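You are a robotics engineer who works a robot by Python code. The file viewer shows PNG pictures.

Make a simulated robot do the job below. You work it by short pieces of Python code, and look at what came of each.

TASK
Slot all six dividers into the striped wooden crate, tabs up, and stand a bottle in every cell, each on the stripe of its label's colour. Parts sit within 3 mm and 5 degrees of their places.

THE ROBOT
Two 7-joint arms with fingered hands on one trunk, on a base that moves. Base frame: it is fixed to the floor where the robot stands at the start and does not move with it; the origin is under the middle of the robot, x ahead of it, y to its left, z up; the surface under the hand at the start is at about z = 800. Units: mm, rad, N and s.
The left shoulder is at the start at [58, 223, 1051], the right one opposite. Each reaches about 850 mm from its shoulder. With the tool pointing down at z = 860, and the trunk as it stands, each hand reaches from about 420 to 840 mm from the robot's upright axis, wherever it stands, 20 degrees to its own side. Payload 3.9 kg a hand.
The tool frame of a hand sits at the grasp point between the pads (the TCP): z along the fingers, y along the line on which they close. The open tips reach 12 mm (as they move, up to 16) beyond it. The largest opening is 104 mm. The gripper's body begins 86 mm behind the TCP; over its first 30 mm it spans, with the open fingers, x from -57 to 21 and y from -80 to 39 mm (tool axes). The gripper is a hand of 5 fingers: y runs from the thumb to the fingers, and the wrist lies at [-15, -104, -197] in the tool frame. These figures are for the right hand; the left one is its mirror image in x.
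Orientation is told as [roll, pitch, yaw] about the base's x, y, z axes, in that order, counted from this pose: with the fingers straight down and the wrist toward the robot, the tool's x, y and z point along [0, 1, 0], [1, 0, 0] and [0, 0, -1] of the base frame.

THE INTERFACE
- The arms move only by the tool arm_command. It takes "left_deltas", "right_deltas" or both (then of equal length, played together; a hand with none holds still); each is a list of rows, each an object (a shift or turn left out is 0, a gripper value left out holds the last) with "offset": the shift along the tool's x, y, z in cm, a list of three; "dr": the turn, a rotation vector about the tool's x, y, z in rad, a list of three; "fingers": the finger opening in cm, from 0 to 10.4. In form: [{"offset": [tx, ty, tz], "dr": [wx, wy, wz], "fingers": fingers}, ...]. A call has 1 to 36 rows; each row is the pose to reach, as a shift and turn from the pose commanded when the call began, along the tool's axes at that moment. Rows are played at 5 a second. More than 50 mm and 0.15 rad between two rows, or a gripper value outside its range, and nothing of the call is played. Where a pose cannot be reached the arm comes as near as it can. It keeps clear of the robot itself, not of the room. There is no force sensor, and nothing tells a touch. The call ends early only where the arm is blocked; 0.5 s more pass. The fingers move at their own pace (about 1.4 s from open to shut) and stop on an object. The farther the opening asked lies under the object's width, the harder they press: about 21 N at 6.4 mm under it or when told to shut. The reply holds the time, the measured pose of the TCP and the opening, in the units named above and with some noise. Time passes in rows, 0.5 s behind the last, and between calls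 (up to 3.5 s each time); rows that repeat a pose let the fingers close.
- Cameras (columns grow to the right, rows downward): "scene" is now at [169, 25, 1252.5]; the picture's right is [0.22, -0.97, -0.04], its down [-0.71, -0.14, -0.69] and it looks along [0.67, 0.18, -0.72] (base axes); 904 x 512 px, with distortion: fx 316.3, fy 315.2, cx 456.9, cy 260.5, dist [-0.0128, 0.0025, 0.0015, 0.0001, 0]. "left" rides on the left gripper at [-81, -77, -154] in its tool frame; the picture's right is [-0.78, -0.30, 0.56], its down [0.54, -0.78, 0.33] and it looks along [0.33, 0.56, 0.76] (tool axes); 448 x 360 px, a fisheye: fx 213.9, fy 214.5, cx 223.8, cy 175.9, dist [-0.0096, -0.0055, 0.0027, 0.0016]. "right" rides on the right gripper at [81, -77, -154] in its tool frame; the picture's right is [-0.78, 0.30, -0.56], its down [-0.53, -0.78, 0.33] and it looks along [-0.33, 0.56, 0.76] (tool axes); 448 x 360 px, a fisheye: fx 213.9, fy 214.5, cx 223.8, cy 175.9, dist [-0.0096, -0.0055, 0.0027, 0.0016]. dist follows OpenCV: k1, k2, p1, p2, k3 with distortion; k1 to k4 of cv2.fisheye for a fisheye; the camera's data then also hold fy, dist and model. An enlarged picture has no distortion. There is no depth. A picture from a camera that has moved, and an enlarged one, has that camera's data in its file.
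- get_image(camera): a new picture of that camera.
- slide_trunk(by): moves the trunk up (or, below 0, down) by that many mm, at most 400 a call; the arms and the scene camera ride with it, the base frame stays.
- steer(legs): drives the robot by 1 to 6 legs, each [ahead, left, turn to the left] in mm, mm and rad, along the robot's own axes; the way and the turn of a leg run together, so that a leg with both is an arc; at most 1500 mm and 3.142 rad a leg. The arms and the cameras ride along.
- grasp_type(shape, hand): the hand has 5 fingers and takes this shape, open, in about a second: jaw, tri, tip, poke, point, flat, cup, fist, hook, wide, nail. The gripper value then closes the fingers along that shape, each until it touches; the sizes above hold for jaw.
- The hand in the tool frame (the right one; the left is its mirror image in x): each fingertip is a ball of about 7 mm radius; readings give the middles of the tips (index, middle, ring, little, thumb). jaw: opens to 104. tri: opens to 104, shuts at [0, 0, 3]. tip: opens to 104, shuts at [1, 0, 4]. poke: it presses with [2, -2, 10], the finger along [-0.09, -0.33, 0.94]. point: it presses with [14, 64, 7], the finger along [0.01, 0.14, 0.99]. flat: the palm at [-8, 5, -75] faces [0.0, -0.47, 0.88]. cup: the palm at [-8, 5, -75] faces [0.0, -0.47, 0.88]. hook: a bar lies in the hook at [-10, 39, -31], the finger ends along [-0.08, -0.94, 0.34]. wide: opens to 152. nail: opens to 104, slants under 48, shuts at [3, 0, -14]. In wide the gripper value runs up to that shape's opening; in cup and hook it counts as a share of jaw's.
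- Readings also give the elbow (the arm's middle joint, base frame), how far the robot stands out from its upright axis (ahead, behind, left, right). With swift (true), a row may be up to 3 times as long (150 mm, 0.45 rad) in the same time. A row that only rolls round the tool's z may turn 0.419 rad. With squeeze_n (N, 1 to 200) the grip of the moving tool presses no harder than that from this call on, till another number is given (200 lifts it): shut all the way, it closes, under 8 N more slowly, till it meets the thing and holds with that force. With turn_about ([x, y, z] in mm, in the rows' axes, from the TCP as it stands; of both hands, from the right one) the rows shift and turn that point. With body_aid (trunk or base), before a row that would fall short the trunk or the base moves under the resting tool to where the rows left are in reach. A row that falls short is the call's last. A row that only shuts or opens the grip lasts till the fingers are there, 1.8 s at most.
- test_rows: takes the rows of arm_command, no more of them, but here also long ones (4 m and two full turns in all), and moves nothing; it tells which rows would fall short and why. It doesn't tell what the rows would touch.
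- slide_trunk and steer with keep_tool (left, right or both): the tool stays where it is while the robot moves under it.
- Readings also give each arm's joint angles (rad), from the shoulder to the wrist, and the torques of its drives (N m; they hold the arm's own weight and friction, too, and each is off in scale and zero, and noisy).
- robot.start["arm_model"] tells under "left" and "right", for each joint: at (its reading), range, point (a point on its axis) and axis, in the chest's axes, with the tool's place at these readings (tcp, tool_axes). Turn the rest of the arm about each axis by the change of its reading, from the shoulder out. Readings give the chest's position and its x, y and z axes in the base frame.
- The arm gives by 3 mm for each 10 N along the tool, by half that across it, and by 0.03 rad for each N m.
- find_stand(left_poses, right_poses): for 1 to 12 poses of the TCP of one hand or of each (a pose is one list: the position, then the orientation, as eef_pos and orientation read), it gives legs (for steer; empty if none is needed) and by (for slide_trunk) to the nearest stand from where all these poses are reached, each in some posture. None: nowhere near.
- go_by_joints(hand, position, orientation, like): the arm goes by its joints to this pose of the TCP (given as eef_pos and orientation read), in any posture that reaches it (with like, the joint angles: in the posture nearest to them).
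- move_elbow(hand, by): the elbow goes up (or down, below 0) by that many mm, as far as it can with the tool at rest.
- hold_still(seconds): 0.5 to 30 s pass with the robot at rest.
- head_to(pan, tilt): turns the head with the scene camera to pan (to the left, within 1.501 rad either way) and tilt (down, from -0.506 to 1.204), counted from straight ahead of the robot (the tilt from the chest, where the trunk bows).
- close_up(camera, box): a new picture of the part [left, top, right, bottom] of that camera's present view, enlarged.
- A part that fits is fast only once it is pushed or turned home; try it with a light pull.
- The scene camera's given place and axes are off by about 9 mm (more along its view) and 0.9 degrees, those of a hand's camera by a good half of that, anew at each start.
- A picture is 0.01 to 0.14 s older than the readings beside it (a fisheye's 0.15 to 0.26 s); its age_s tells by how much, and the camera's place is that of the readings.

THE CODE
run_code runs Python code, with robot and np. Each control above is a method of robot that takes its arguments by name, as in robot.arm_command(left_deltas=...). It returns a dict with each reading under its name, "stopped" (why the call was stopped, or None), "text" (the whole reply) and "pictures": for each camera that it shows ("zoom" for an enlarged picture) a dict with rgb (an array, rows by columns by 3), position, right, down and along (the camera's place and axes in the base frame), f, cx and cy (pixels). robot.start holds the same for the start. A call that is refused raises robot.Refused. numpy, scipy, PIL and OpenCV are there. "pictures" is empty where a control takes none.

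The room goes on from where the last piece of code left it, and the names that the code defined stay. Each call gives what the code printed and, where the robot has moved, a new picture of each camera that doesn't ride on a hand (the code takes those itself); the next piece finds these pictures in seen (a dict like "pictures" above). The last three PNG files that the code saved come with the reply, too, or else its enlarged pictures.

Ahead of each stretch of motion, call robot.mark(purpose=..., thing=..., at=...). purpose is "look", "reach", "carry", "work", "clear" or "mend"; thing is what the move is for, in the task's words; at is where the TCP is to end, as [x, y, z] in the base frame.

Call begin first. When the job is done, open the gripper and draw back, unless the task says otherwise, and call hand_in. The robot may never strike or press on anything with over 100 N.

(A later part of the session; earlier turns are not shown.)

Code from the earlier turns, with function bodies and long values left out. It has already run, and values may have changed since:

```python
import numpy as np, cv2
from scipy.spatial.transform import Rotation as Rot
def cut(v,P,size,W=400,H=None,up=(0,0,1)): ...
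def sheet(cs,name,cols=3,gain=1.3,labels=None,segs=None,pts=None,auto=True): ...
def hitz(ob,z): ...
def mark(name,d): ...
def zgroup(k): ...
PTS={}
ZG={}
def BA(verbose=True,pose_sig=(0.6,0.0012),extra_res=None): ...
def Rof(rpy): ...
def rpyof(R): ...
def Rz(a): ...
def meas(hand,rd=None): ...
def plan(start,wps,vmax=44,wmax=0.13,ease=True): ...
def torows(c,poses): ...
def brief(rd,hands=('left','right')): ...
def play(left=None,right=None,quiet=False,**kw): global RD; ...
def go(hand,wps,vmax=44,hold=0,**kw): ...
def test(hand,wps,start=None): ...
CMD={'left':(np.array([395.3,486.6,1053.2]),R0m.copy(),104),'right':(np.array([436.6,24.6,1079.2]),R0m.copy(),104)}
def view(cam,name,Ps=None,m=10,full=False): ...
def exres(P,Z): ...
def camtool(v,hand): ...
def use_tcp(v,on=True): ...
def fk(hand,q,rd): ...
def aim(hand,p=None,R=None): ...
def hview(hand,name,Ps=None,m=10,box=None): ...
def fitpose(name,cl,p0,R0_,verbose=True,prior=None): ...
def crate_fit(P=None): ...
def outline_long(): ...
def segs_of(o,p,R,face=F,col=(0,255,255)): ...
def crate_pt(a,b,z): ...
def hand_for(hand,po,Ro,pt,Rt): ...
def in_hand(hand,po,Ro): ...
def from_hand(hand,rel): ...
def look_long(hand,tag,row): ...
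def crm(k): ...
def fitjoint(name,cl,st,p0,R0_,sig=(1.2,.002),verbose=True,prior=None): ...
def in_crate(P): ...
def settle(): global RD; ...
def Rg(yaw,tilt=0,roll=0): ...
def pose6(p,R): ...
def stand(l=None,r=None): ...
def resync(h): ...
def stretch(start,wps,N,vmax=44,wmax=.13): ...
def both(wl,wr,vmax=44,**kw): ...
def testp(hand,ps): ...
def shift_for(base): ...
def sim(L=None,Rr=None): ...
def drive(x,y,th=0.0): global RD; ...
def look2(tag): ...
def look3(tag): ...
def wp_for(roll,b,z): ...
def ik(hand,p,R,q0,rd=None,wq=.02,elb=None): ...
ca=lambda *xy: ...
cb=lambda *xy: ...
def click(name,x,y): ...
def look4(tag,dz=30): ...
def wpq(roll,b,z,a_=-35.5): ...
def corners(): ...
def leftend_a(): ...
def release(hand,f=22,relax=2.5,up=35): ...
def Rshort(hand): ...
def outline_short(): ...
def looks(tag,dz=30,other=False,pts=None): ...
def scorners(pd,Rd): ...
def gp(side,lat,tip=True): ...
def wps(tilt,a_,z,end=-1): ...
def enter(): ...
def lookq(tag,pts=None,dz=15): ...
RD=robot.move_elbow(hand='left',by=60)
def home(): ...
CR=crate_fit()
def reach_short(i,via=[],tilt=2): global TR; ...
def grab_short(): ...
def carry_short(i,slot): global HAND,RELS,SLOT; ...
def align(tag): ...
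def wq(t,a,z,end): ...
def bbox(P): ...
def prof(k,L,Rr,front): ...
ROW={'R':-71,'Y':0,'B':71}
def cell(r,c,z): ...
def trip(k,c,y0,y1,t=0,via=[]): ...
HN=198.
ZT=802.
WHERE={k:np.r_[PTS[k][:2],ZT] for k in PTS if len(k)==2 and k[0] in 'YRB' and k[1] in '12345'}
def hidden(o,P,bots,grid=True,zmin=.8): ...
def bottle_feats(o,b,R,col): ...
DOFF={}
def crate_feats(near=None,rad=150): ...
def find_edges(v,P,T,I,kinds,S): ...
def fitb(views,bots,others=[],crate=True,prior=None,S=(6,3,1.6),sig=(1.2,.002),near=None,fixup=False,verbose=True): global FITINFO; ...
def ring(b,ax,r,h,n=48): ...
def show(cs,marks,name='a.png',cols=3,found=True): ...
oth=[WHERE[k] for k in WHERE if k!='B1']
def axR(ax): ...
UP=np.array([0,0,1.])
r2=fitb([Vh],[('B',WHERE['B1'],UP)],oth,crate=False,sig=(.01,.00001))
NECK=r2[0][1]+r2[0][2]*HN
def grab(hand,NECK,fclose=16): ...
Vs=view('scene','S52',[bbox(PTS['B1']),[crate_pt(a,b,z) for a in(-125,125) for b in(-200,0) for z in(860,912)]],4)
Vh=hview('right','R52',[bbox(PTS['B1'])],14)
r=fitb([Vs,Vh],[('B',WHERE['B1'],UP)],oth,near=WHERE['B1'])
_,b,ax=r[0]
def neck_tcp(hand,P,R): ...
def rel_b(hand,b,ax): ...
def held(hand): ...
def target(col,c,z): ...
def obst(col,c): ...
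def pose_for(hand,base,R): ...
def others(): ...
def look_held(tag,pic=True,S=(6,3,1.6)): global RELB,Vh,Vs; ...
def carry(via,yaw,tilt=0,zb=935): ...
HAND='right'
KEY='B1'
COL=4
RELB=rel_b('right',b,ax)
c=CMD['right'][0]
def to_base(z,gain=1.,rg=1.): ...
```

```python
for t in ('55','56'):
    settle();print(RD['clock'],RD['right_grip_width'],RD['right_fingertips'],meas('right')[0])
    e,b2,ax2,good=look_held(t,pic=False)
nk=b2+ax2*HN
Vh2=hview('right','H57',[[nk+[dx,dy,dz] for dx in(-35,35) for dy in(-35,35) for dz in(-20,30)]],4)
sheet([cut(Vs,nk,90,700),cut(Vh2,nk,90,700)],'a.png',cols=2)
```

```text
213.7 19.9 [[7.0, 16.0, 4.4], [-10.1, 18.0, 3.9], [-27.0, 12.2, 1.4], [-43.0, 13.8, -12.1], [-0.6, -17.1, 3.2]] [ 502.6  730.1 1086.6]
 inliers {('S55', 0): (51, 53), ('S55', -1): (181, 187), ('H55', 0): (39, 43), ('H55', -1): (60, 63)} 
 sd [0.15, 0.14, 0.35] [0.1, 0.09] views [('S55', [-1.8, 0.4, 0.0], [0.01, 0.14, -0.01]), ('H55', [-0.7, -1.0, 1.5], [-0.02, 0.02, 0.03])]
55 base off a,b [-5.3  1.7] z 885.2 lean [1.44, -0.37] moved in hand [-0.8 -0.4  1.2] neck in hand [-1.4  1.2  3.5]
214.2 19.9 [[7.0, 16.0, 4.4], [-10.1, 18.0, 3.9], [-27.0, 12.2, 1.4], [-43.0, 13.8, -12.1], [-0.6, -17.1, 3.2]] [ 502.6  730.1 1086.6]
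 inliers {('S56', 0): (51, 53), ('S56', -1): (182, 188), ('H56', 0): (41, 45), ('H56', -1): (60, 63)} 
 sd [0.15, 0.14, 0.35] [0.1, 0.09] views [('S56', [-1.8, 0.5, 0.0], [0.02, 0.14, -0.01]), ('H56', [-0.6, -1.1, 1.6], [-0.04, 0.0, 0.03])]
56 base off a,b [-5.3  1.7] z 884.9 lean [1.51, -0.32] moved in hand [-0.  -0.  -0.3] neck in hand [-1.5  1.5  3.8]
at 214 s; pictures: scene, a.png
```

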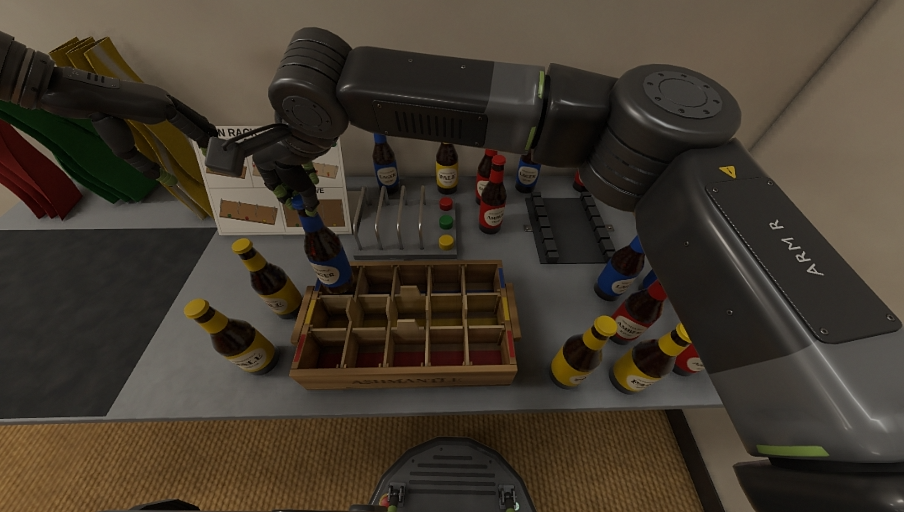

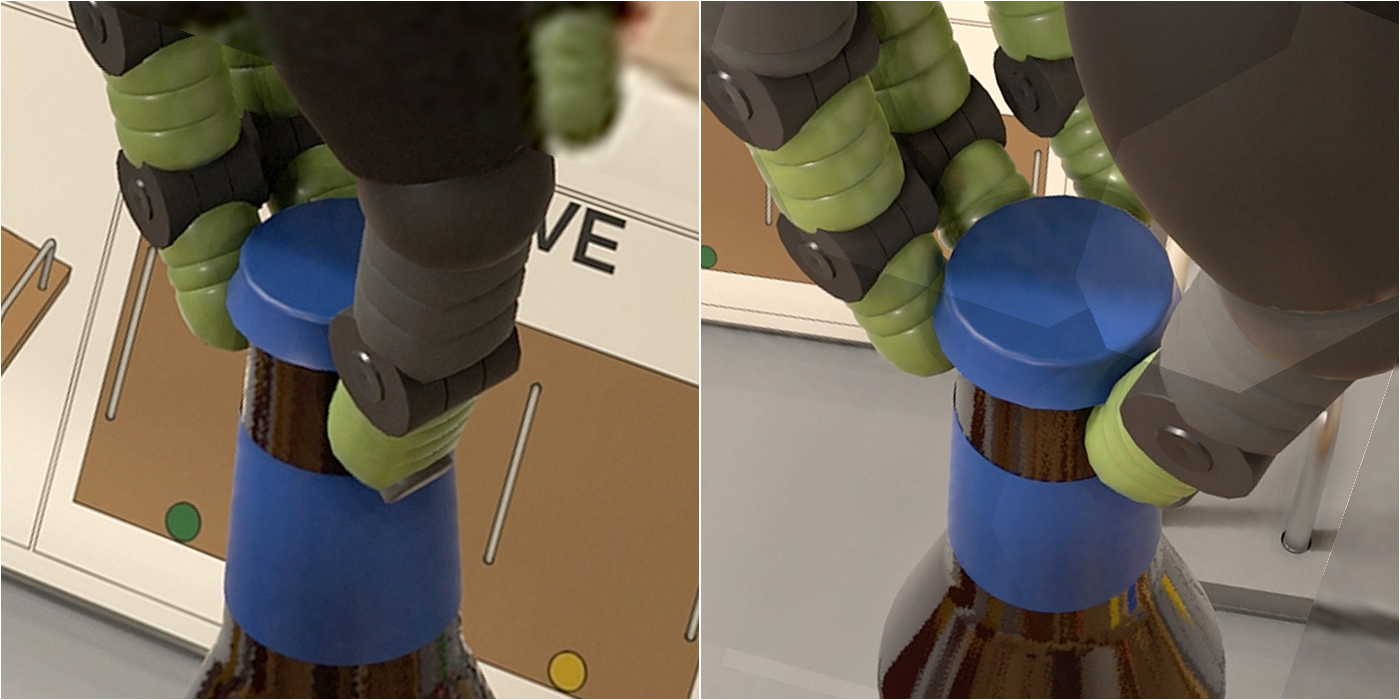

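```python
play(right=plan(CMD['right'],[dict(**to_base(883,1,0),v=3)],wmax=.012),quiet=True);settle();brief(RD,[HAND]);print(RD[HAND+'_fingertips'])
e,b2,ax2,good=look_held('58')
```

```text
right pos [ 508.5  729.4 1085.8] rpy deg [-1.03, -1.55, 60.1] grip 19.6 | err [-1.4  2.   0.9] [-0.02, -0.21, -0.05] elbow [405.8, 325.6, 1263.5]
t 215.4 stopped None base [68.1, 487.0, 0.006] chest [47.8, 492.6, 1215.6]
[[7.8, 16.8, 4.2], [-10.1, 18.0, 3.9], [-27.0, 12.2, 1.4], [-43.0, 13.8, -12.1], [0.9, -15.8, 2.7]]
 inliers {('S58', 0): (49, 53), ('S58', -1): (184, 190), ('H58', 0): (34, 41), ('H58', -1): (63, 65)} 
 sd [0.21, 0.18, 0.41] [0.12, 0.11] views [('S58', [-2.1, 0.1, -0.1], [-0.01, 0.15, -0.03]), ('H58', [-1.6, 0.9, 1.7], [0.08, 0.02, 0.21])]
58 base off a,b [-0.5 -1. ] z 884.1 lean [1.38, -0.2] moved in hand [-1.  -1.7 -0. ] neck in hand [-0.9 -0.4  3.8]
at 215 s; pictures: scene, a.png
```

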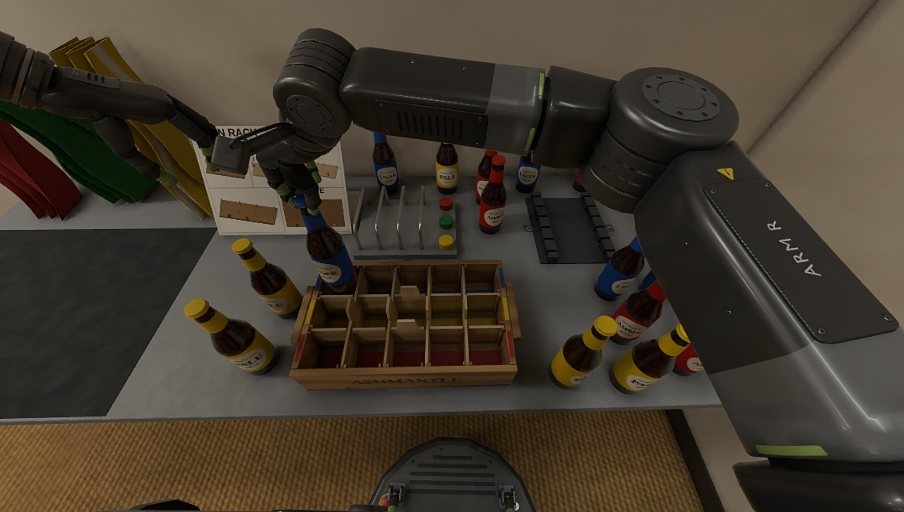

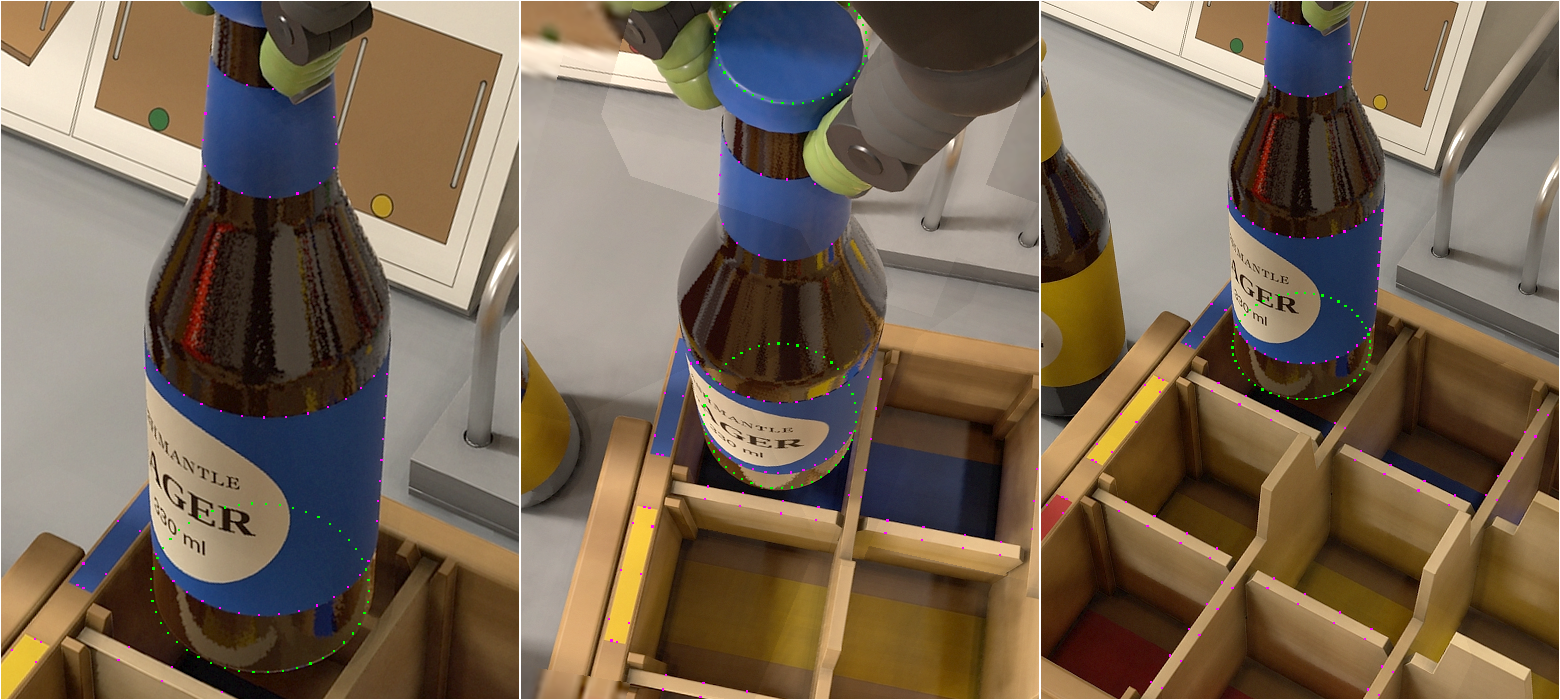

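```python
go(HAND,[dict(**to_base(869,.7,0),v=5)],quiet=True);settle()
e,b2,ax2,good=look_held('59',pic=False)
if good and b2[2]<873 and np.abs(e[:2]).max()<3.5:
    go(HAND,[dict(**to_base(815,.8,0),v=13)],quiet=True);settle();brief(RD,[HAND]);print(RD[HAND+'_fingertips'])
e,b2,ax2,good=look_held('60')
```

```text
inliers {('S59', 0): (51, 53), ('S59', -1): (183, 189), ('H59', 0): (44, 46), ('H59', -1): (66, 68)} 
 sd [0.14, 0.13, 0.33] [0.1, 0.09] views [('S59', [-1.8, 0.1, 0.0], [-0.01, 0.14, -0.02]), ('H59', [-1.0, -0.5, 2.2], [-0.01, 0.05, -0.05])]
59 base off a,b [0.1 1.5] z 868.0 lean [1.54, -0.42] moved in hand [ 0.9  2.  -0.9] neck in hand [-1.5  1.4  4.7]
right pos [ 509.6  729.1 1016.5] rpy deg [-1.09, -1.32, 60.1] grip 19.6 | err [-0.7  2.2 -0.3] [-0.25, -0.14, -0.05] elbow [412.2, 326.7, 1226.9]
t 219.2 stopped None base [68.1, 487.0, 0.006] chest [48.3, 491.2, 1215.0]
[[7.8, 16.8, 4.2], [-11.3, 18.4, 3.4], [-27.0, 12.2, 1.4], [-43.0, 13.8, -12.1], [0.9, -15.8, 2.7]]
 inliers {('S60', 0): (30, 30), ('S60', -1): (185, 190), ('H60', 0): (25, 27), ('H60', -1): (64, 68)} 
 sd [0.33, 0.4, 0.47] [0.19, 0.18] views [('S60', [-2.2, 0.4, 0.1], [0.03, 0.17, -0.02]), ('H60', [-1.0, 0.2, 1.1], [0.01, -0.03, 0.06])]
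60 base off a,b [ 0.7 -2.6] z 813.6 lean [1.85, 0.37] moved in hand [-0.4 -2.4 -0.3] neck in hand [-2.1  1.2  5.1]
at 219 s; pictures: scene, a.png
```

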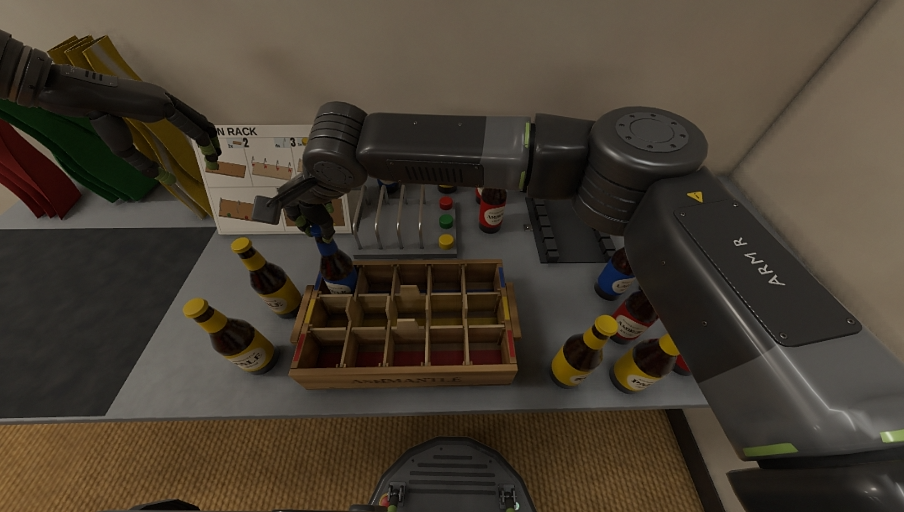

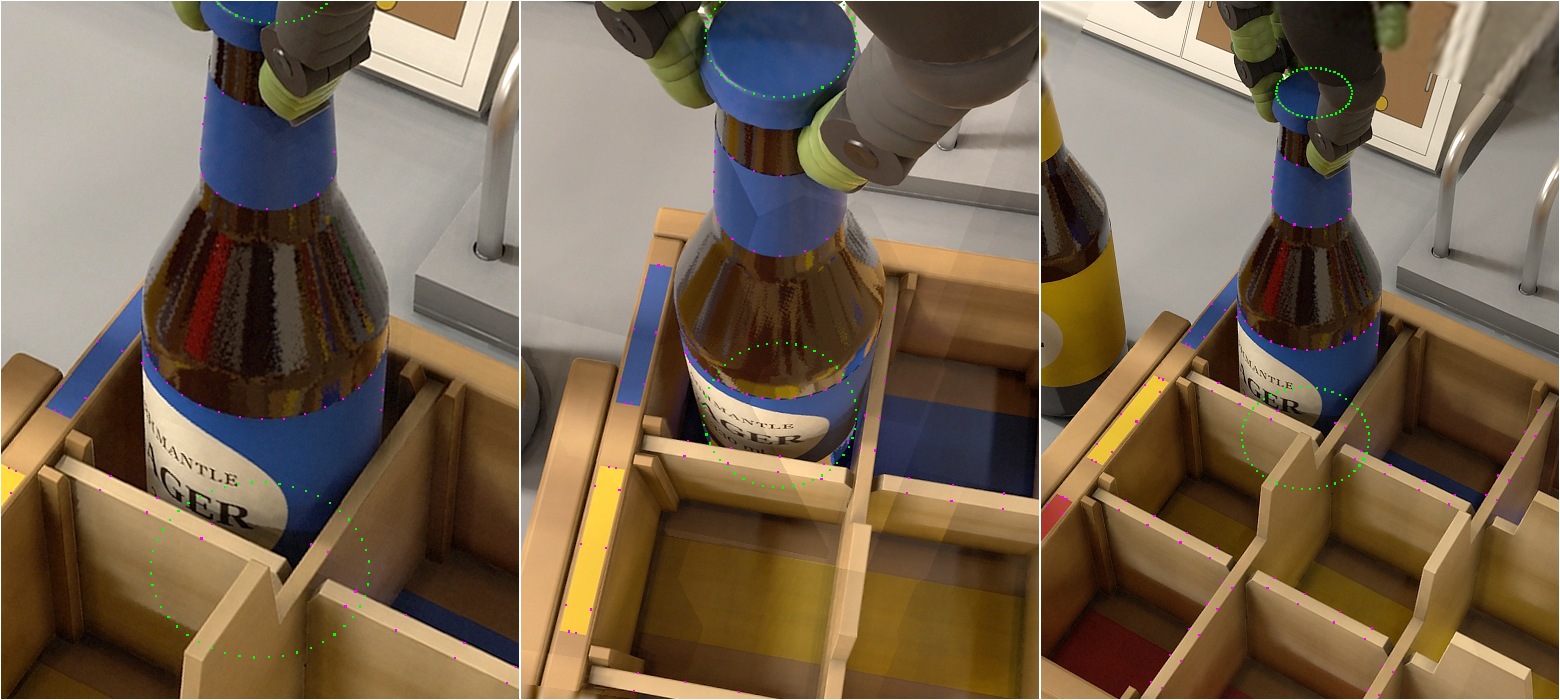

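```python
ZF=809.
def setdown(gain=1.):
    b,ax=held(HAND);T_=target(KEY[0],COL,ZF);c=CMD[HAND];sh=np.r_[(T_-b)[:2]*gain,0];dz=ZF-b[2];top=-np.r_[ax[:2],0]*HN
    rows=[(c[0]+sh*.6+[0,0,min(0,dz+3.5)*.5],c[1],c[2]),(c[0]+sh+[0,0,min(0,dz+2.5)],c[1],c[2]),(c[0]+sh+[0,0,dz-.5],c[1],c[2]),(c[0]+sh+top*.4+[0,0,dz-2],c[1],c[2]),(c[0]+sh+top*.85+[0,0,dz-2.5],c[1],c[2])]
    play(**{HAND:rows},quiet=True)
    robot.mark(purpose='clear',thing={'B':'blue','Y':'yellow','R':'red'}[KEY[0]]+' bottle',at=(CMD[HAND][0]+[0,0,45]).round(1).tolist())
    c=CMD[HAND];play(**{HAND:[(c[0],c[1],42),(c[0],c[1],42)]},quiet=True)
    print('open',RD[HAND+'_grip_width'],RD[HAND+'_fingertips'])
    return RD[HAND+'_grip_width']>37
def look_stood(tag,pic=True):
    global Vs,Vh
    T_=target(KEY[0],COL,ZF);b=T_;ax=UP
    box=[b+[dx,dy,h] for dx in(-38,38) for dy in(-38,38) for h in(60,115)]+[b+[dx,dy,215] for dx in(-20,20) for dy in(-20,20)]
    Vs=view('scene','S'+tag,[box,[crate_pt(a,b_,z) for a in(-112,112) for b_ in(-194,194) for z in(878,886)]],4)
    Vh=hview(HAND,'H'+tag,[box,[T_+[dx,dy,70] for dx in(-100,100) for dy in(-100,100)]],6)
    r=fitb([Vs,Vh],[(KEY[0],b,ax)],others(),near=T_,S=(4,2.5,1.6),sig=(1.6,.002),prior=lambda p,R:R[:2,2]/.0015);_,b2,ax2=r[0]
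    e=in_crate(b2)[:2]-[ROW[KEY[0]],(COL-2)*71];WHERE[KEY]=b2
    print(tag,KEY,'stands off its nominal place by a,b',e.round(1),'z',b2[2].round(1),'lean',np.degrees(ax2[:2]).round(2).tolist())
    if pic: show([cut(Vs,b2+[0,0,125],130,520,700),cut(Vh,b2+[0,0,100],170,520,700)],[ring(b2,ax2,14,212.6)])
    return e
print(setdown());settle();e=look_stood('61')
```

```text
open 40.1 [[6.6, 28.2, 3.8], [-10.9, 28.0, 4.3], [-28.3, 29.4, 0.7], [-41.5, 29.6, -11.6], [-0.2, -28.2, 3.1]]
True
 inliers {('S61', 0): (27, 27), ('S61', -1): (182, 189), ('H61', 0): (26, 30), ('H61', -1): (65, 68)} 
 sd [0.23, 0.24, 0.39] [0.09, 0.08] views [('S61', [-2.0, 0.8, 0.2], [0.05, 0.15, -0.01]), ('H61', [-0.4, -1.1, 1.1], [0.03, 0.02, 0.01])]
61 B1 stands off its nominal place by a,b [0.7 1.1] z 811.5 lean [0.04, 0.02]
at 223 s; pictures: scene, a.png
```

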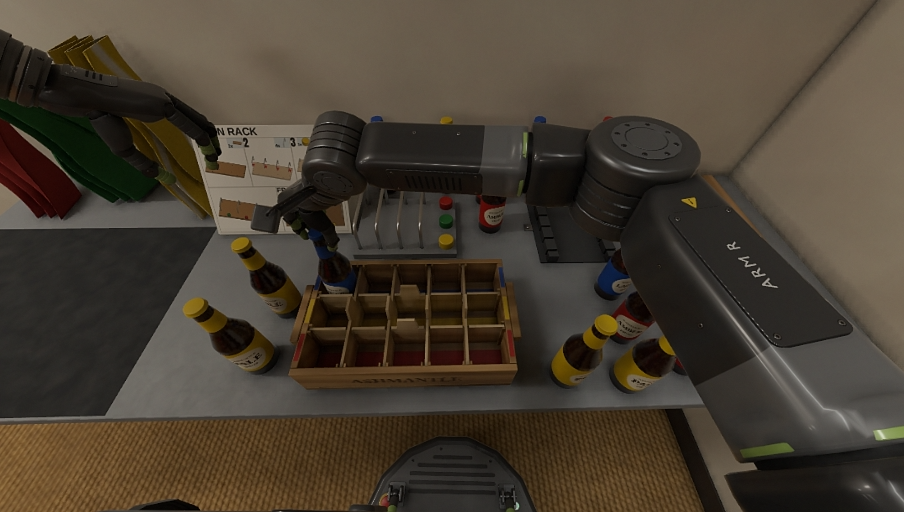

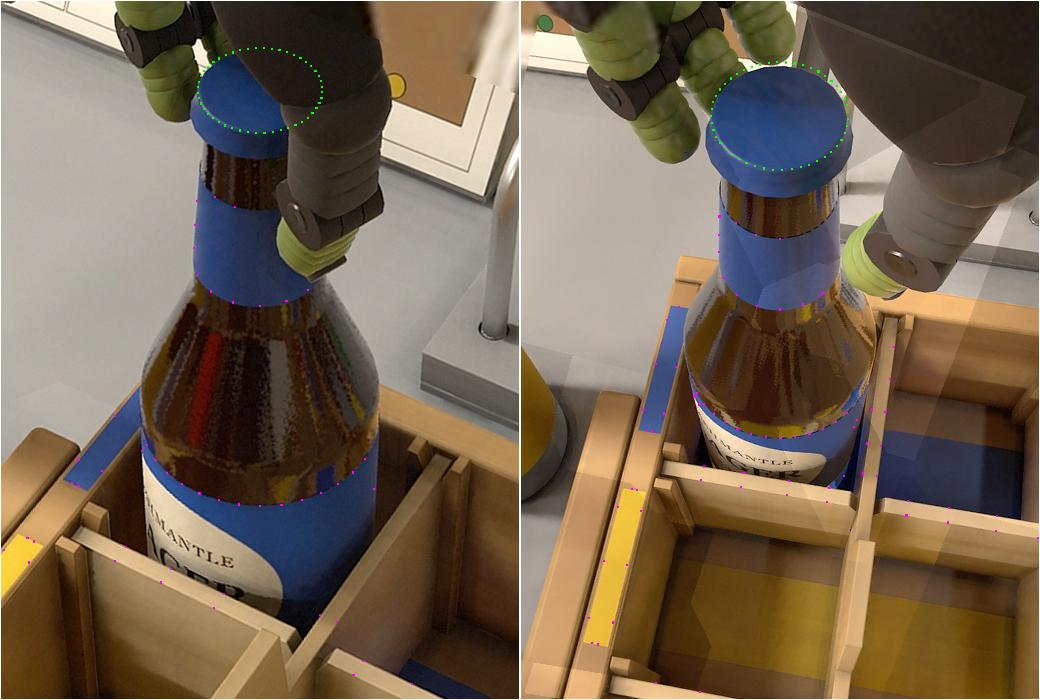

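```python
ZF=810.5
NAME={'B':'blue bottle','Y':'yellow bottle','R':'red bottle'}
def reach(hand,k,col,yaw,via=[],tilt=0,lift=True):
    global HAND,KEY,COL,NECK,Vh,RELB
    HAND,KEY,COL=hand,k,col
    Rb=Rg(yaw,tilt);T_=neck_tcp(hand,WHERE[k]+[0,0,HN],Rb);c=CMD[hand][0]
    robot.mark(purpose='reach',thing=NAME[k[0]],at=T_.round(1).tolist())
    wp=([dict(p=c+[0,0,66],v=20,r=34)] if lift else [])+via+[dict(p=T_+[0,0,76],R=Rb,f=44,r=40),dict(p=T_+[0,0,30],v=20)]
    ps=plan(CMD[hand],wp,44);testp(hand,ps);play(**{hand:ps},quiet=True);settle();brief(RD,[hand]);print(RD[hand+'_joint angles'])
    if RD['stopped']: return False
    Vh=hview(hand,'P'+k,[bbox(WHERE[k])],8)
    r=fitb([Vh],[(k[0],WHERE[k],UP)],others(),crate=False,sig=(.01,.00001),prior=lambda p,R:np.r_[R[:2,2]/.003,(p[2]-ZT)/1.],verbose=False);_,b,ax=r[0]
    NECK=b+ax*HN;print(k,'seen by the hand at',(b-WHERE[k]).round(1),np.degrees(ax[:2]).round(2),FITINFO['inl']);NECK[2]=ZT+HN
    return np.abs(b-WHERE[k]).max()<6 and list(FITINFO['inl'].values())[0][0]>25
def grab(hand,NECK,fclose=0,sq=12):
    global RELB
    pm,Rm=meas(hand);T_=neck_tcp(hand,NECK,Rm)
    go(hand,[dict(**aim(hand,T_+[0,0,.5]),v=13)],quiet=True)
    er=meas(hand)[0]-T_;print('offset',er,RD[hand+'_grip_width'],RD[hand+'_elbow'])
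    if np.abs(er).max()>4 or RD['stopped']: return False
    c=CMD[hand];p=c[0]-er*.6
    play(**{hand:[(p,c[1],36),(p,c[1],fclose),(p,c[1],fclose)]},squeeze_n=sq,quiet=True)
    print('gripped',RD[hand+'_grip_width'],meas(hand)[0]-T_,RD[hand+'_fingertips'])
    RELB=rel_b(hand,NECK-[0,0,HN+1.2],UP)
    return 16<RD[hand+'_grip_width']<30
if reach('right','Y1',1,85,[dict(p=[440,520,1082],R=Rg(72),r=80)]) and grab('right',NECK):
    c=CMD['right'][0]
    carry([dict(p=c+[0,0,135],v=30,r=40)],88)
    e,b2,ax2,good=look_held('62')
```

```text
right 17 every row is in reach
right pos [ 353.6  280.3 1034.2] rpy deg [-0.11, -0.06, 85.03] grip 43.0 | err [-1.   1.   0.7] [0.05, -0.12, 0.03] elbow [160.3, -53.7, 1212.5]
t 228.0 stopped None base [68.1, 487.0, 0.006] chest [44.9, 487.7, 1219.1]
[1.419, 1.41, -1.342, 2.327, 1.963, -1.094, -0.642]
Y1 seen by the hand at [ 1.2 -0.9  0.5] [ 0.1 -0.1] {('PY1', 0): (47, 47)}
offset [-0.6  0.7 -0.6] 43.0 [161.5, -53.6, 1203.6]
gripped 20.5 [-0.5  0.5 -0.4] [[6.0, 17.8, 4.5], [-11.8, 17.7, 4.1], [-28.5, 11.3, 1.1], [-43.1, 14.3, -12.2], [0.1, -16.8, 1.1]]
right 15 every row is in reach
right pos [ 441.1  510.5 1119.4] rpy deg [0.0, 0.34, 88.01] grip 17.9 | err [-2.4  1.4 -0.1] [-0.35, 0.0, 0.03] elbow [376.4, 114.9, 1255.0]
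t 236.1 stopped None base [68.1, 487.0, 0.006] chest [48.1, 490.3, 1216.2]
[[5.9, 17.2, 4.2], [-11.2, 16.4, 3.7], [-26.8, 11.9, 1.7], [-43.2, 12.8, -12.1], [1.0, -17.3, 2.7]] [1.705, 0.536, -1.384, 1.887, 1.847, -1.136, -0.162]
 inliers {('S62', 0): (55, 55), ('S62', -1): (165, 167), ('H62', 0): (49, 50), ('H62', -1): (85, 85)} 
 sd [0.18, 0.13, 0.54] [0.11, 0.09] views [('S62', [-2.4, 0.3, -0.2], [0.02, 0.2, -0.03]), ('H62', [0.4, -2.1, 1.2], [-0.16, -0.01, 0.02])]
62 base off a,b [-9.5 -9.9] z 916.7 lean [2.12, 2.87] moved in hand [-7.9 -8.1 -0.4] neck in hand [-1.8  2.6  5.1]
at 236 s; pictures: scene, a.png
```

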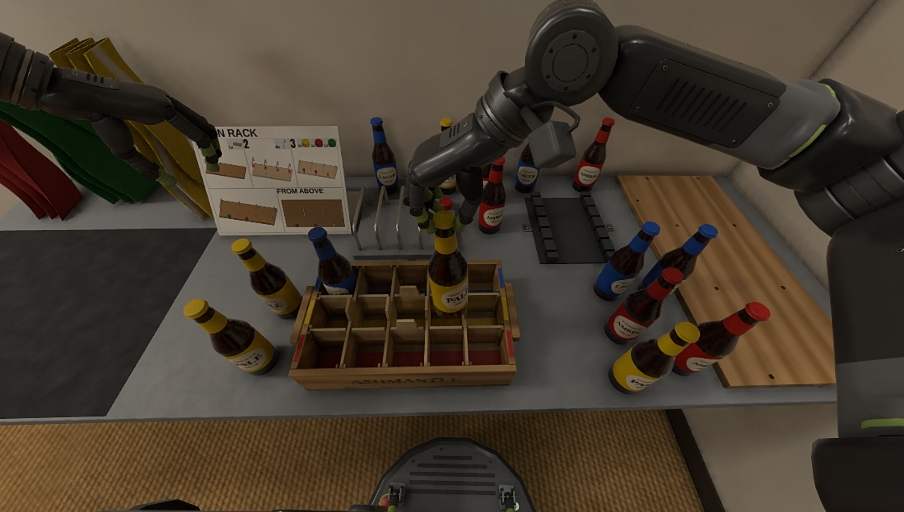

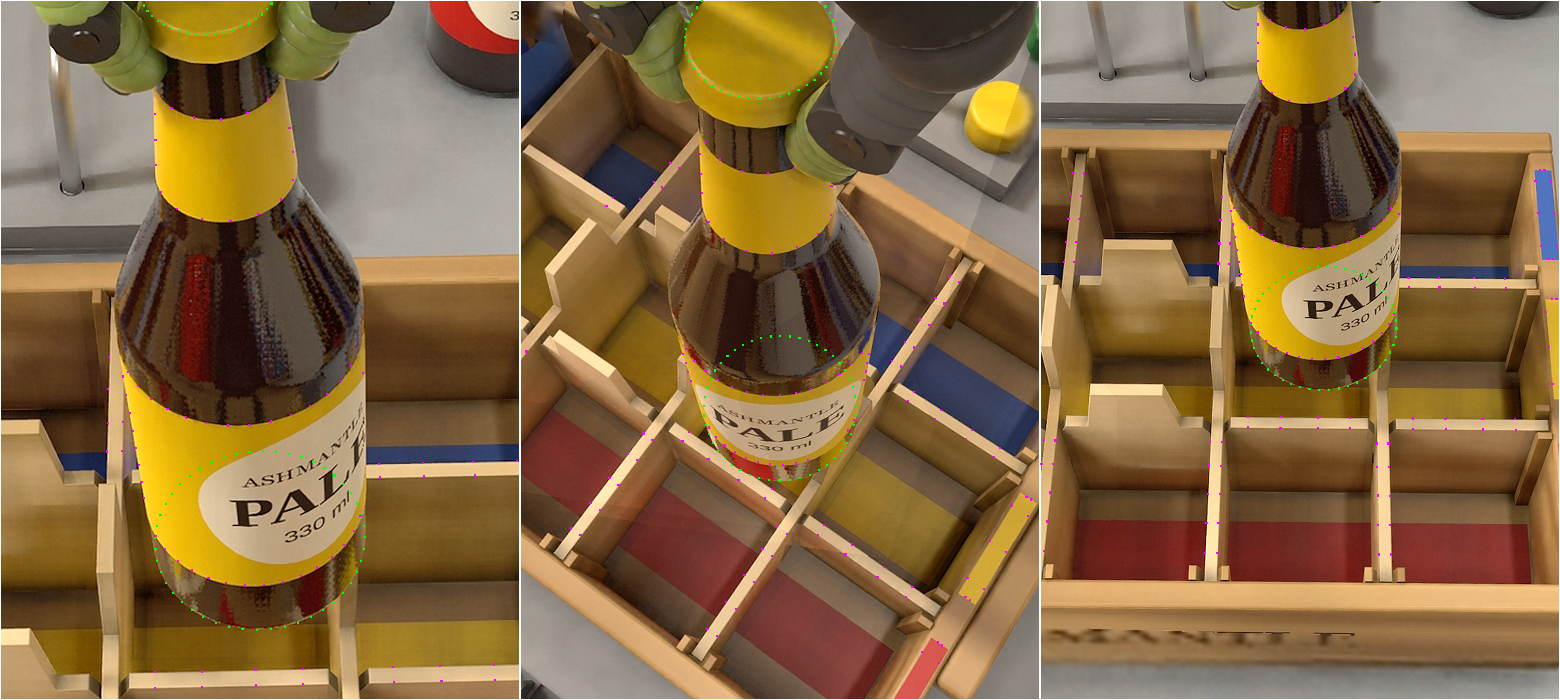

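```python
play(right=plan(CMD['right'],[dict(**to_base(916,1,1),v=4)],wmax=.025),quiet=True);settle();brief(RD,[HAND]);print(RD[HAND+'_fingertips'])
e,b2,ax2,good=look_held('63',S=(9,5,3,1.6))
```

```text
right pos [ 442.5  510.9 1118.5] rpy deg [-2.01, -2.64, 88.06] grip 17.6 | err [-2.5  1.6 -0.5] [-0.32, 0.02, 0.04] elbow [374.1, 107.9, 1248.4]
t 237.6 stopped None base [68.1, 487.0, 0.006] chest [48.1, 490.1, 1216.2]
[[5.9, 17.2, 4.2], [-10.6, 16.2, 4.3], [-26.8, 11.9, 1.7], [-43.2, 12.8, -12.1], [0.5, -17.0, 2.6]]
 inliers {('S63', 0): (51, 52), ('S63', -1): (159, 162), ('H63', 0): (53, 53), ('H63', -1): (89, 89)} 
 sd [0.19, 0.12, 0.54] [0.11, 0.08] views [('S63', [-2.7, 0.4, -0.3], [0.03, 0.22, -0.03]), ('H63', [0.2, -1.6, 0.8], [-0.1, 0.0, 0.09])]
63 base off a,b [-4.6 -0.9] z 915.9 lean [1.23, 0.3] moved in hand [-4.5 -1.5  0.3] neck in hand [-1.6  2.3  4.8]
at 238 s; pictures: scene, a.png
```

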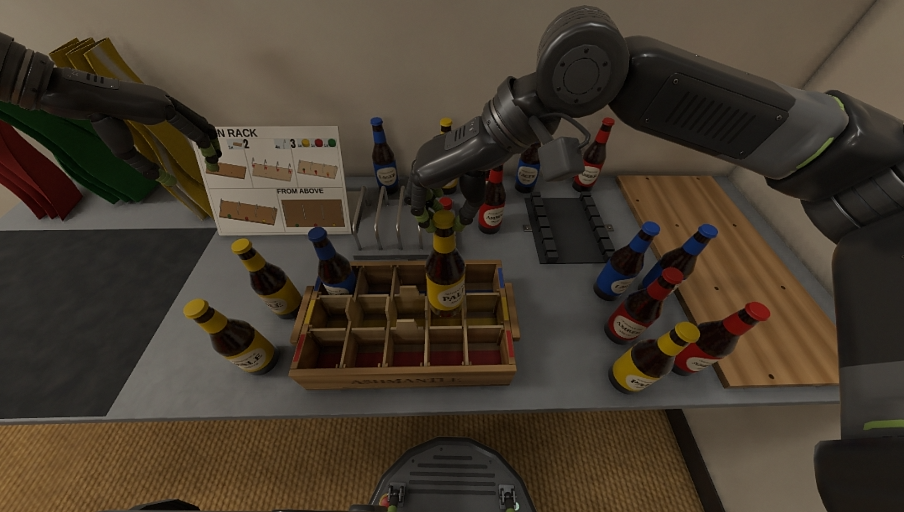

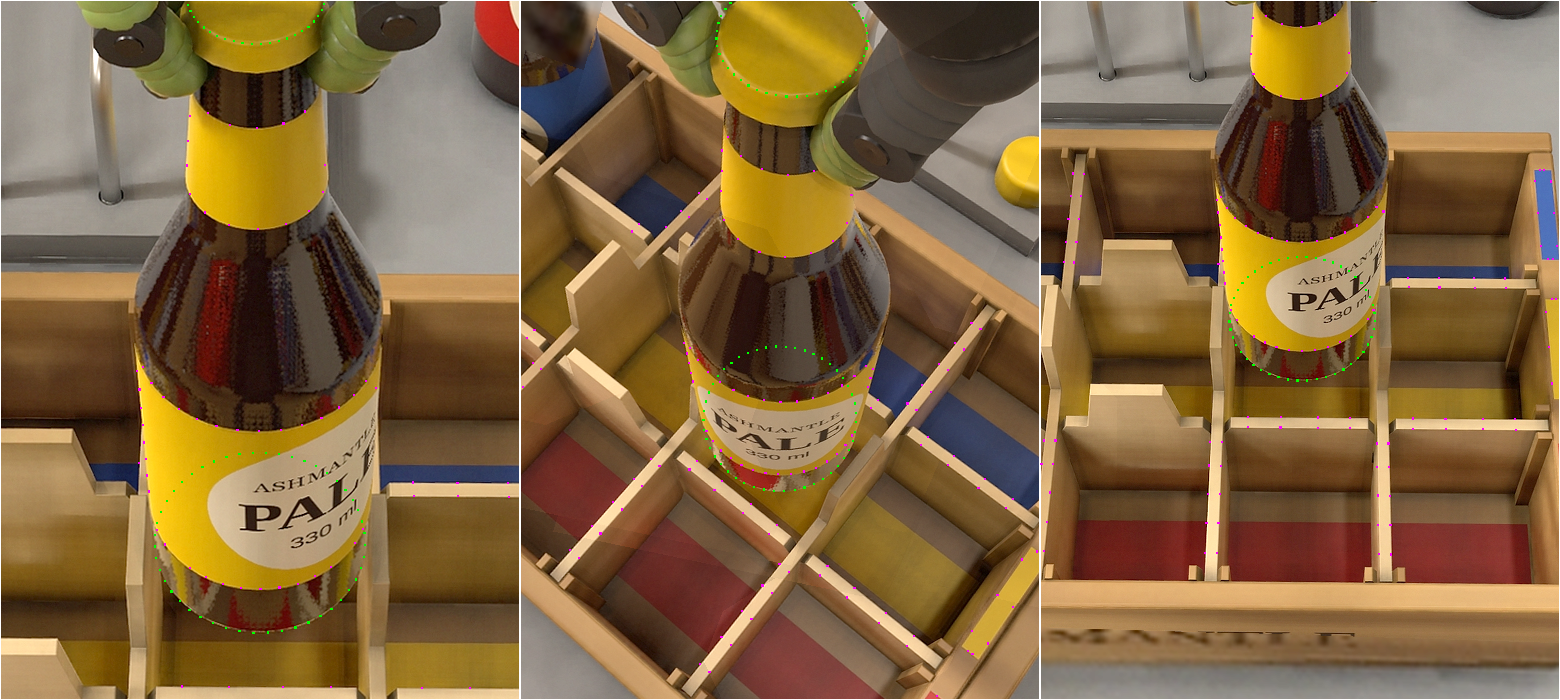

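```python
w1=to_base(903,.6,0);w2=to_base(884,1,0)
go(HAND,[dict(**w1,v=5),dict(**w2,v=8)],quiet=True);settle()
e,b2,ax2,good=look_held('64',pic=False)
def sink(tag):
    global e,b2,ax2,good
    if not(good and b2[2]<888 and np.abs(e[:2]).max()<2.0): print('not centred yet');return False
    go(HAND,[dict(**to_base(869,.6,0),v=5)],quiet=True);settle()
    e,b2,ax2,good=look_held(tag+'a',pic=False)
    if not(good and b2[2]<873 and np.abs(e[:2]).max()<3.5): print('not in');return False
    go(HAND,[dict(**to_base(816,.6,0),v=13)],quiet=True);settle();brief(RD,[HAND]);print(RD[HAND+'_fingertips'])
    e,b2,ax2,good=look_held(tag+'b',pic=False);return good and b2[2]<821
def pic_now(): show([cut(Vs,b2+[0,0,95],130,520,700),cut(Vh,b2+[0,0,70],170,520,700),cut(Vs,target(KEY[0],COL,880),230,520,700)],[ring(b2,ax2,30.3,1),ring(b2,ax2,14,212.6)])
ok=sink('65');print(ok);pic_now()
```

```text
inliers {('S64', 0): (55, 55), ('S64', -1): (159, 163), ('H64', 0): (52, 53), ('H64', -1): (88, 88)} 
 sd [0.16, 0.11, 0.46] [0.09, 0.08] views [('S64', [-2.7, 0.1, -0.3], [-0.0, 0.22, -0.03]), ('H64', [-0.0, -2.3, 1.6], [-0.06, -0.02, 0.0])]
64 base off a,b [-0.5 -0.8] z 883.1 lean [1.58, 0.63] moved in hand [-0.1 -0.5 -1.3] neck in hand [-2.2  3.1  6.1]
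 inliers {('S65a', 0): (53, 54), ('S65a', -1): (160, 165), ('H65a', 0): (45, 45), ('H65a', -1): (88, 88)} 
 sd [0.16, 0.13, 0.44] [0.09, 0.08] views [('S65a', [-2.8, 0.4, -0.2], [0.02, 0.23, -0.04]), ('H65a', [0.1, -1.6, 1.0], [-0.05, -0.0, 0.08])]
65a base off a,b [ 2.3 -0.5] z 868.9 lean [0.94, 0.54] moved in hand [ 1.5 -0.3  0.5] neck in hand [-1.8  2.3  5.6]
right pos [ 447.3  511.2 1019.2] rpy deg [-2.01, -2.58, 88.06] grip 18.7 | err [-1.1  0.1 -0.9] [-0.38, 0.02, 0.04] elbow [373.0, 104.6, 1197.2]
t 243.7 stopped None base [68.1, 487.0, 0.006] chest [47.8, 490.0, 1217.3]
[[5.9, 17.2, 4.2], [-10.7, 17.4, 4.0], [-26.8, 11.9, 1.7], [-43.2, 12.8, -12.1], [1.5, -17.3, 3.0]]
 inliers {('S65b', 0): (34, 35), ('S65b', -1): (168, 178), ('H65b', 0): (29, 30), ('H65b', -1): (87, 87)} 
 sd [0.27, 0.31, 0.56] [0.15, 0.13] views [('S65b', [-3.0, 0.5, -0.3], [0.03, 0.24, -0.05]), ('H65b', [-0.2, -3.0, 1.1], [0.04, 0.02, 0.11])]
65b base off a,b [-1.1 -0.3] z 815.7 lean [1.38, 0.6] moved in hand [-2.7  1.5 -0.1] neck in hand [-0.7  3.8  5.8]
True
at 244 s; pictures: scene, a.png
```

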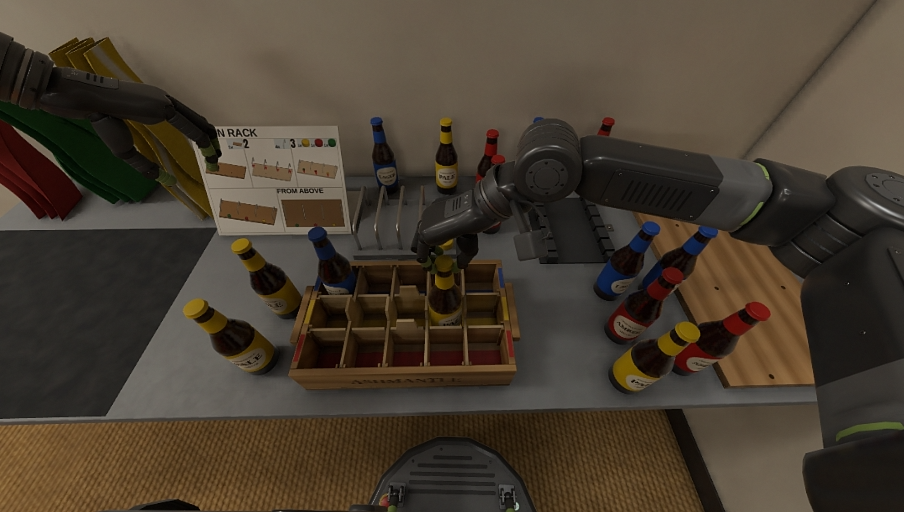

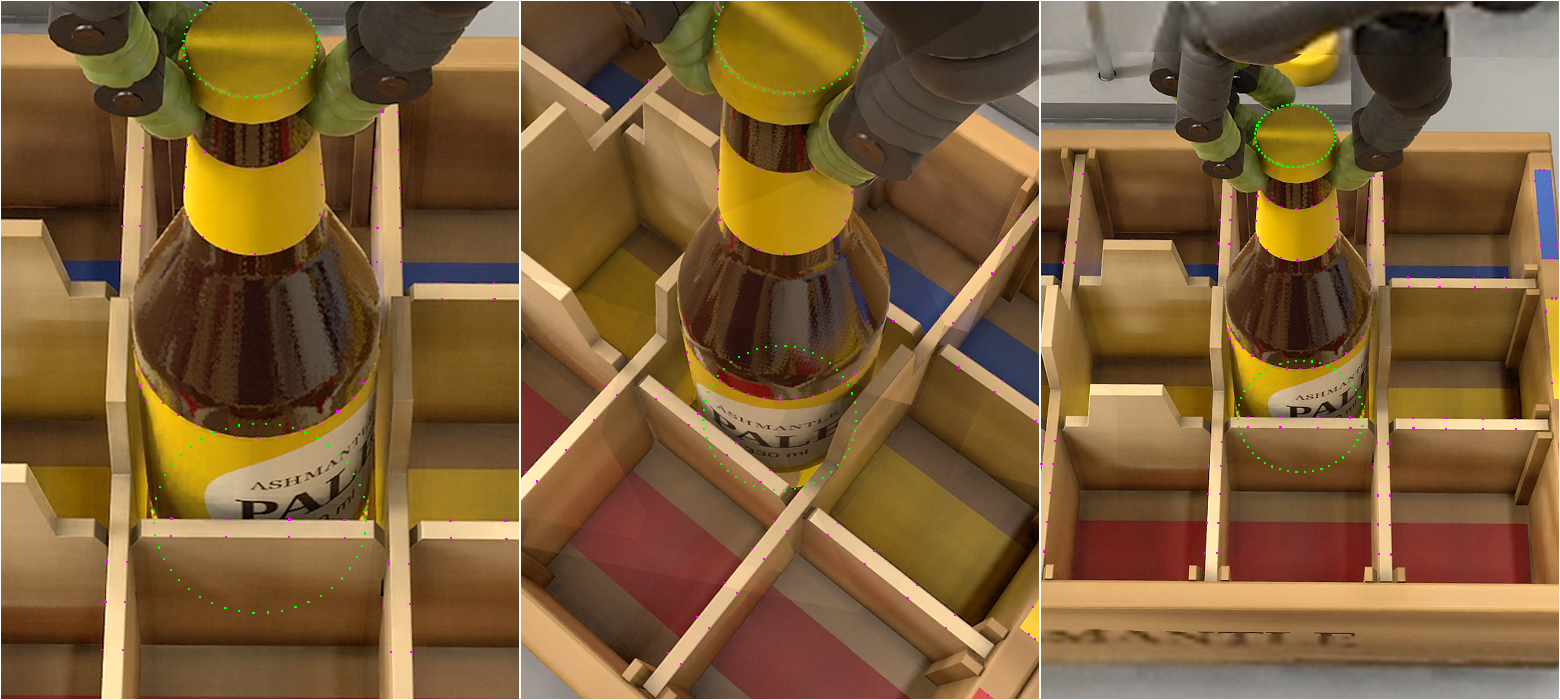

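```python
LEAN={'right':np.array([2.2,-1.6]),'left':np.array([-2.2,-1.6])}  # how the base settles in the hand (deg, tool x, y)
def carry(via,yaw,tilt=0,zb=935,over=16):
    global RELB
    c=CMD[HAND][0];e=CMD[HAND][0]-meas(HAND)[0];dR=CMD[HAND][1]@meas(HAND)[1].T
    nk=RELB[0]+RELB[1]*HN;l=np.radians(LEAN[HAND]);ax=RELB[1]-np.r_[l,0];ax/=np.linalg.norm(ax);RELB=(nk-ax*HN,ax)
    ph,Rh=pose_for(HAND,target(KEY[0],COL,obst(KEY[0],COL)+over),Rg(yaw,tilt));ph=ph+e+[1,-.5,0];Rh=dR@Rh
    robot.mark(purpose='carry',thing=NAME[KEY[0]],at=target(KEY[0],COL,1013).round(1).tolist())
    zc=zb+203
    wp=[dict(p=c+[0,0,14],v=12)]+via+[dict(p=np.r_[ph[:2],max(zc,ph[2]+16)],R=Rh,r=16),dict(p=ph,v=11)]
    ps=plan(CMD[HAND],wp,38,wmax=.09);testp(HAND,ps)
    clr=(1e9,None)
    for p,R,f_ in ps[2:]:
        b=p+R@RELB[0]
        for k in WHERE:
            if k==KEY or b[2]>WHERE[k][2]+215: continue
            g=np.hypot(*(b-WHERE[k])[:2])-30.8-np.interp(max(b[2]-WHERE[k][2],0),[0,113,152,213],[30.8,30.8,17,16])
            if g<clr[0]: clr=(round(g,1),k,b.round())
    print('least gap to other bottles',clr)
    if clr[0]<9: print('PATH TOO NEAR');return False
    play(**{HAND:ps},quiet=True);settle();brief(RD,[HAND]);print(RD[HAND+'_fingertips'],RD[HAND+'_joint angles'])
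    return not RD['stopped'] and RD[HAND+'_grip_width']>14
def finish(tag,gain=.8):
    if not setdown(gain): return False
    settle();e=look_stood(tag,pic=False);return np.hypot(*e)<2.6
SW=(12,6,3,1.6)
if finish('66') and reach('right','R1',4,55,[dict(p=[445,380,1085],R=Rg(75),r=60)]) and grab('right',NECK):
    c=CMD['right'][0]
    if carry([dict(p=c+[0,0,145],v=30,r=45),dict(p=[385,330,1160],R=Rg(72),r=70),dict(p=[352,510,1165],R=Rg(80),r=60)],88,zb=945):
        e,b2,ax2,good=look_held('67',S=SW)
```

```text
open 41.0 [[5.6, 28.0, 4.6], [-11.4, 28.3, 3.7], [-28.3, 29.0, 0.4], [-43.3, 30.7, -12.2], [-0.1, -28.6, 3.3]]
 inliers {('S66', 0): (32, 33), ('S66', -1): (165, 173), ('H66', 0): (29, 30), ('H66', -1): (87, 87)} 
 sd [0.24, 0.34, 0.51] [0.1, 0.14] views [('S66', [-2.8, 0.6, -0.3], [0.04, 0.22, -0.03]), ('H66', [-0.4, -1.6, 1.2], [-0.07, 0.02, 0.08])]
66 Y1 stands off its nominal place by a,b [ 1.2 -0.6] z 811.5 lean [0.07, 0.2]
right 15 every row is in reach
right pos [ 443.6  151.  1034.8] rpy deg [-0.29, 0.0, 55.0] grip 42.5 | err [-1.5  3.   1.3] [-0.16, -0.23, 0.0] elbow [116.9, -59.5, 1216.9]
t 251.6 stopped None base [68.1, 487.0, 0.006] chest [44.6, 488.6, 1217.9]
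[1.45, 1.55, -1.389, 2.005, 1.92, -1.052, -0.579]
R1 seen by the hand at [0.2 0.7 0. ] [ 0.2 -0.1] {('PR1', 0): (50, 52)}
offset [-0.5 -1.3  0.3] 42.5 [119.0, -60.9, 1216.0]
gripped 23.6 [ 0.7 -1.3 -1.8] [[6.3, 18.8, 3.0], [-11.8, 17.6, 3.8], [-27.7, 13.4, 1.5], [-42.4, 16.1, -13.1], [0.5, -16.6, 2.0]]
right 26 every row is in reach
least gap to other bottles (np.float64(28.8), 'Y2', array([440., 150., 916.]))
right pos [ 362.6  722.3 1095.9] rpy deg [-2.35, -1.43, 87.83] grip 19.7 | err [-0.3  4.4 -1.3] [-0.34, -0.12, -0.19] elbow [401.5, 308.0, 1301.1]
t 261.3 stopped None base [68.1, 487.0, 0.006] chest [46.2, 492.2, 1214.3]
[[6.4, 18.6, 3.9], [-10.9, 17.6, 3.1], [-28.0, 12.4, 0.2], [-42.6, 14.2, -12.7], [1.0, -15.8, 2.5]] [1.855, -0.058, -1.569, 1.696, 1.614, -0.878, 0.293]
 inliers {('S67', 0): (51, 55), ('S67', -1): (150, 153), ('H67', 0): (48, 52), ('H67', -1): (41, 44)} 
 sd [0.22, 0.16, 0.64] [0.1, 0.12] views [('S67', [-1.8, 0.3, -0.3], [0.01, 0.13, -0.03]), ('H67', [-0.5, 0.0, 2.0], [-0.13, -0.05, -0.04])]
67 base off a,b [-0.3 -2.4] z 893.2 lean [0.52, 1.02] moved in hand [-1.5 -4.7 -1.9] neck in hand [-0.8  1.7  4.8]
at 261 s; pictures: scene, a.png
```

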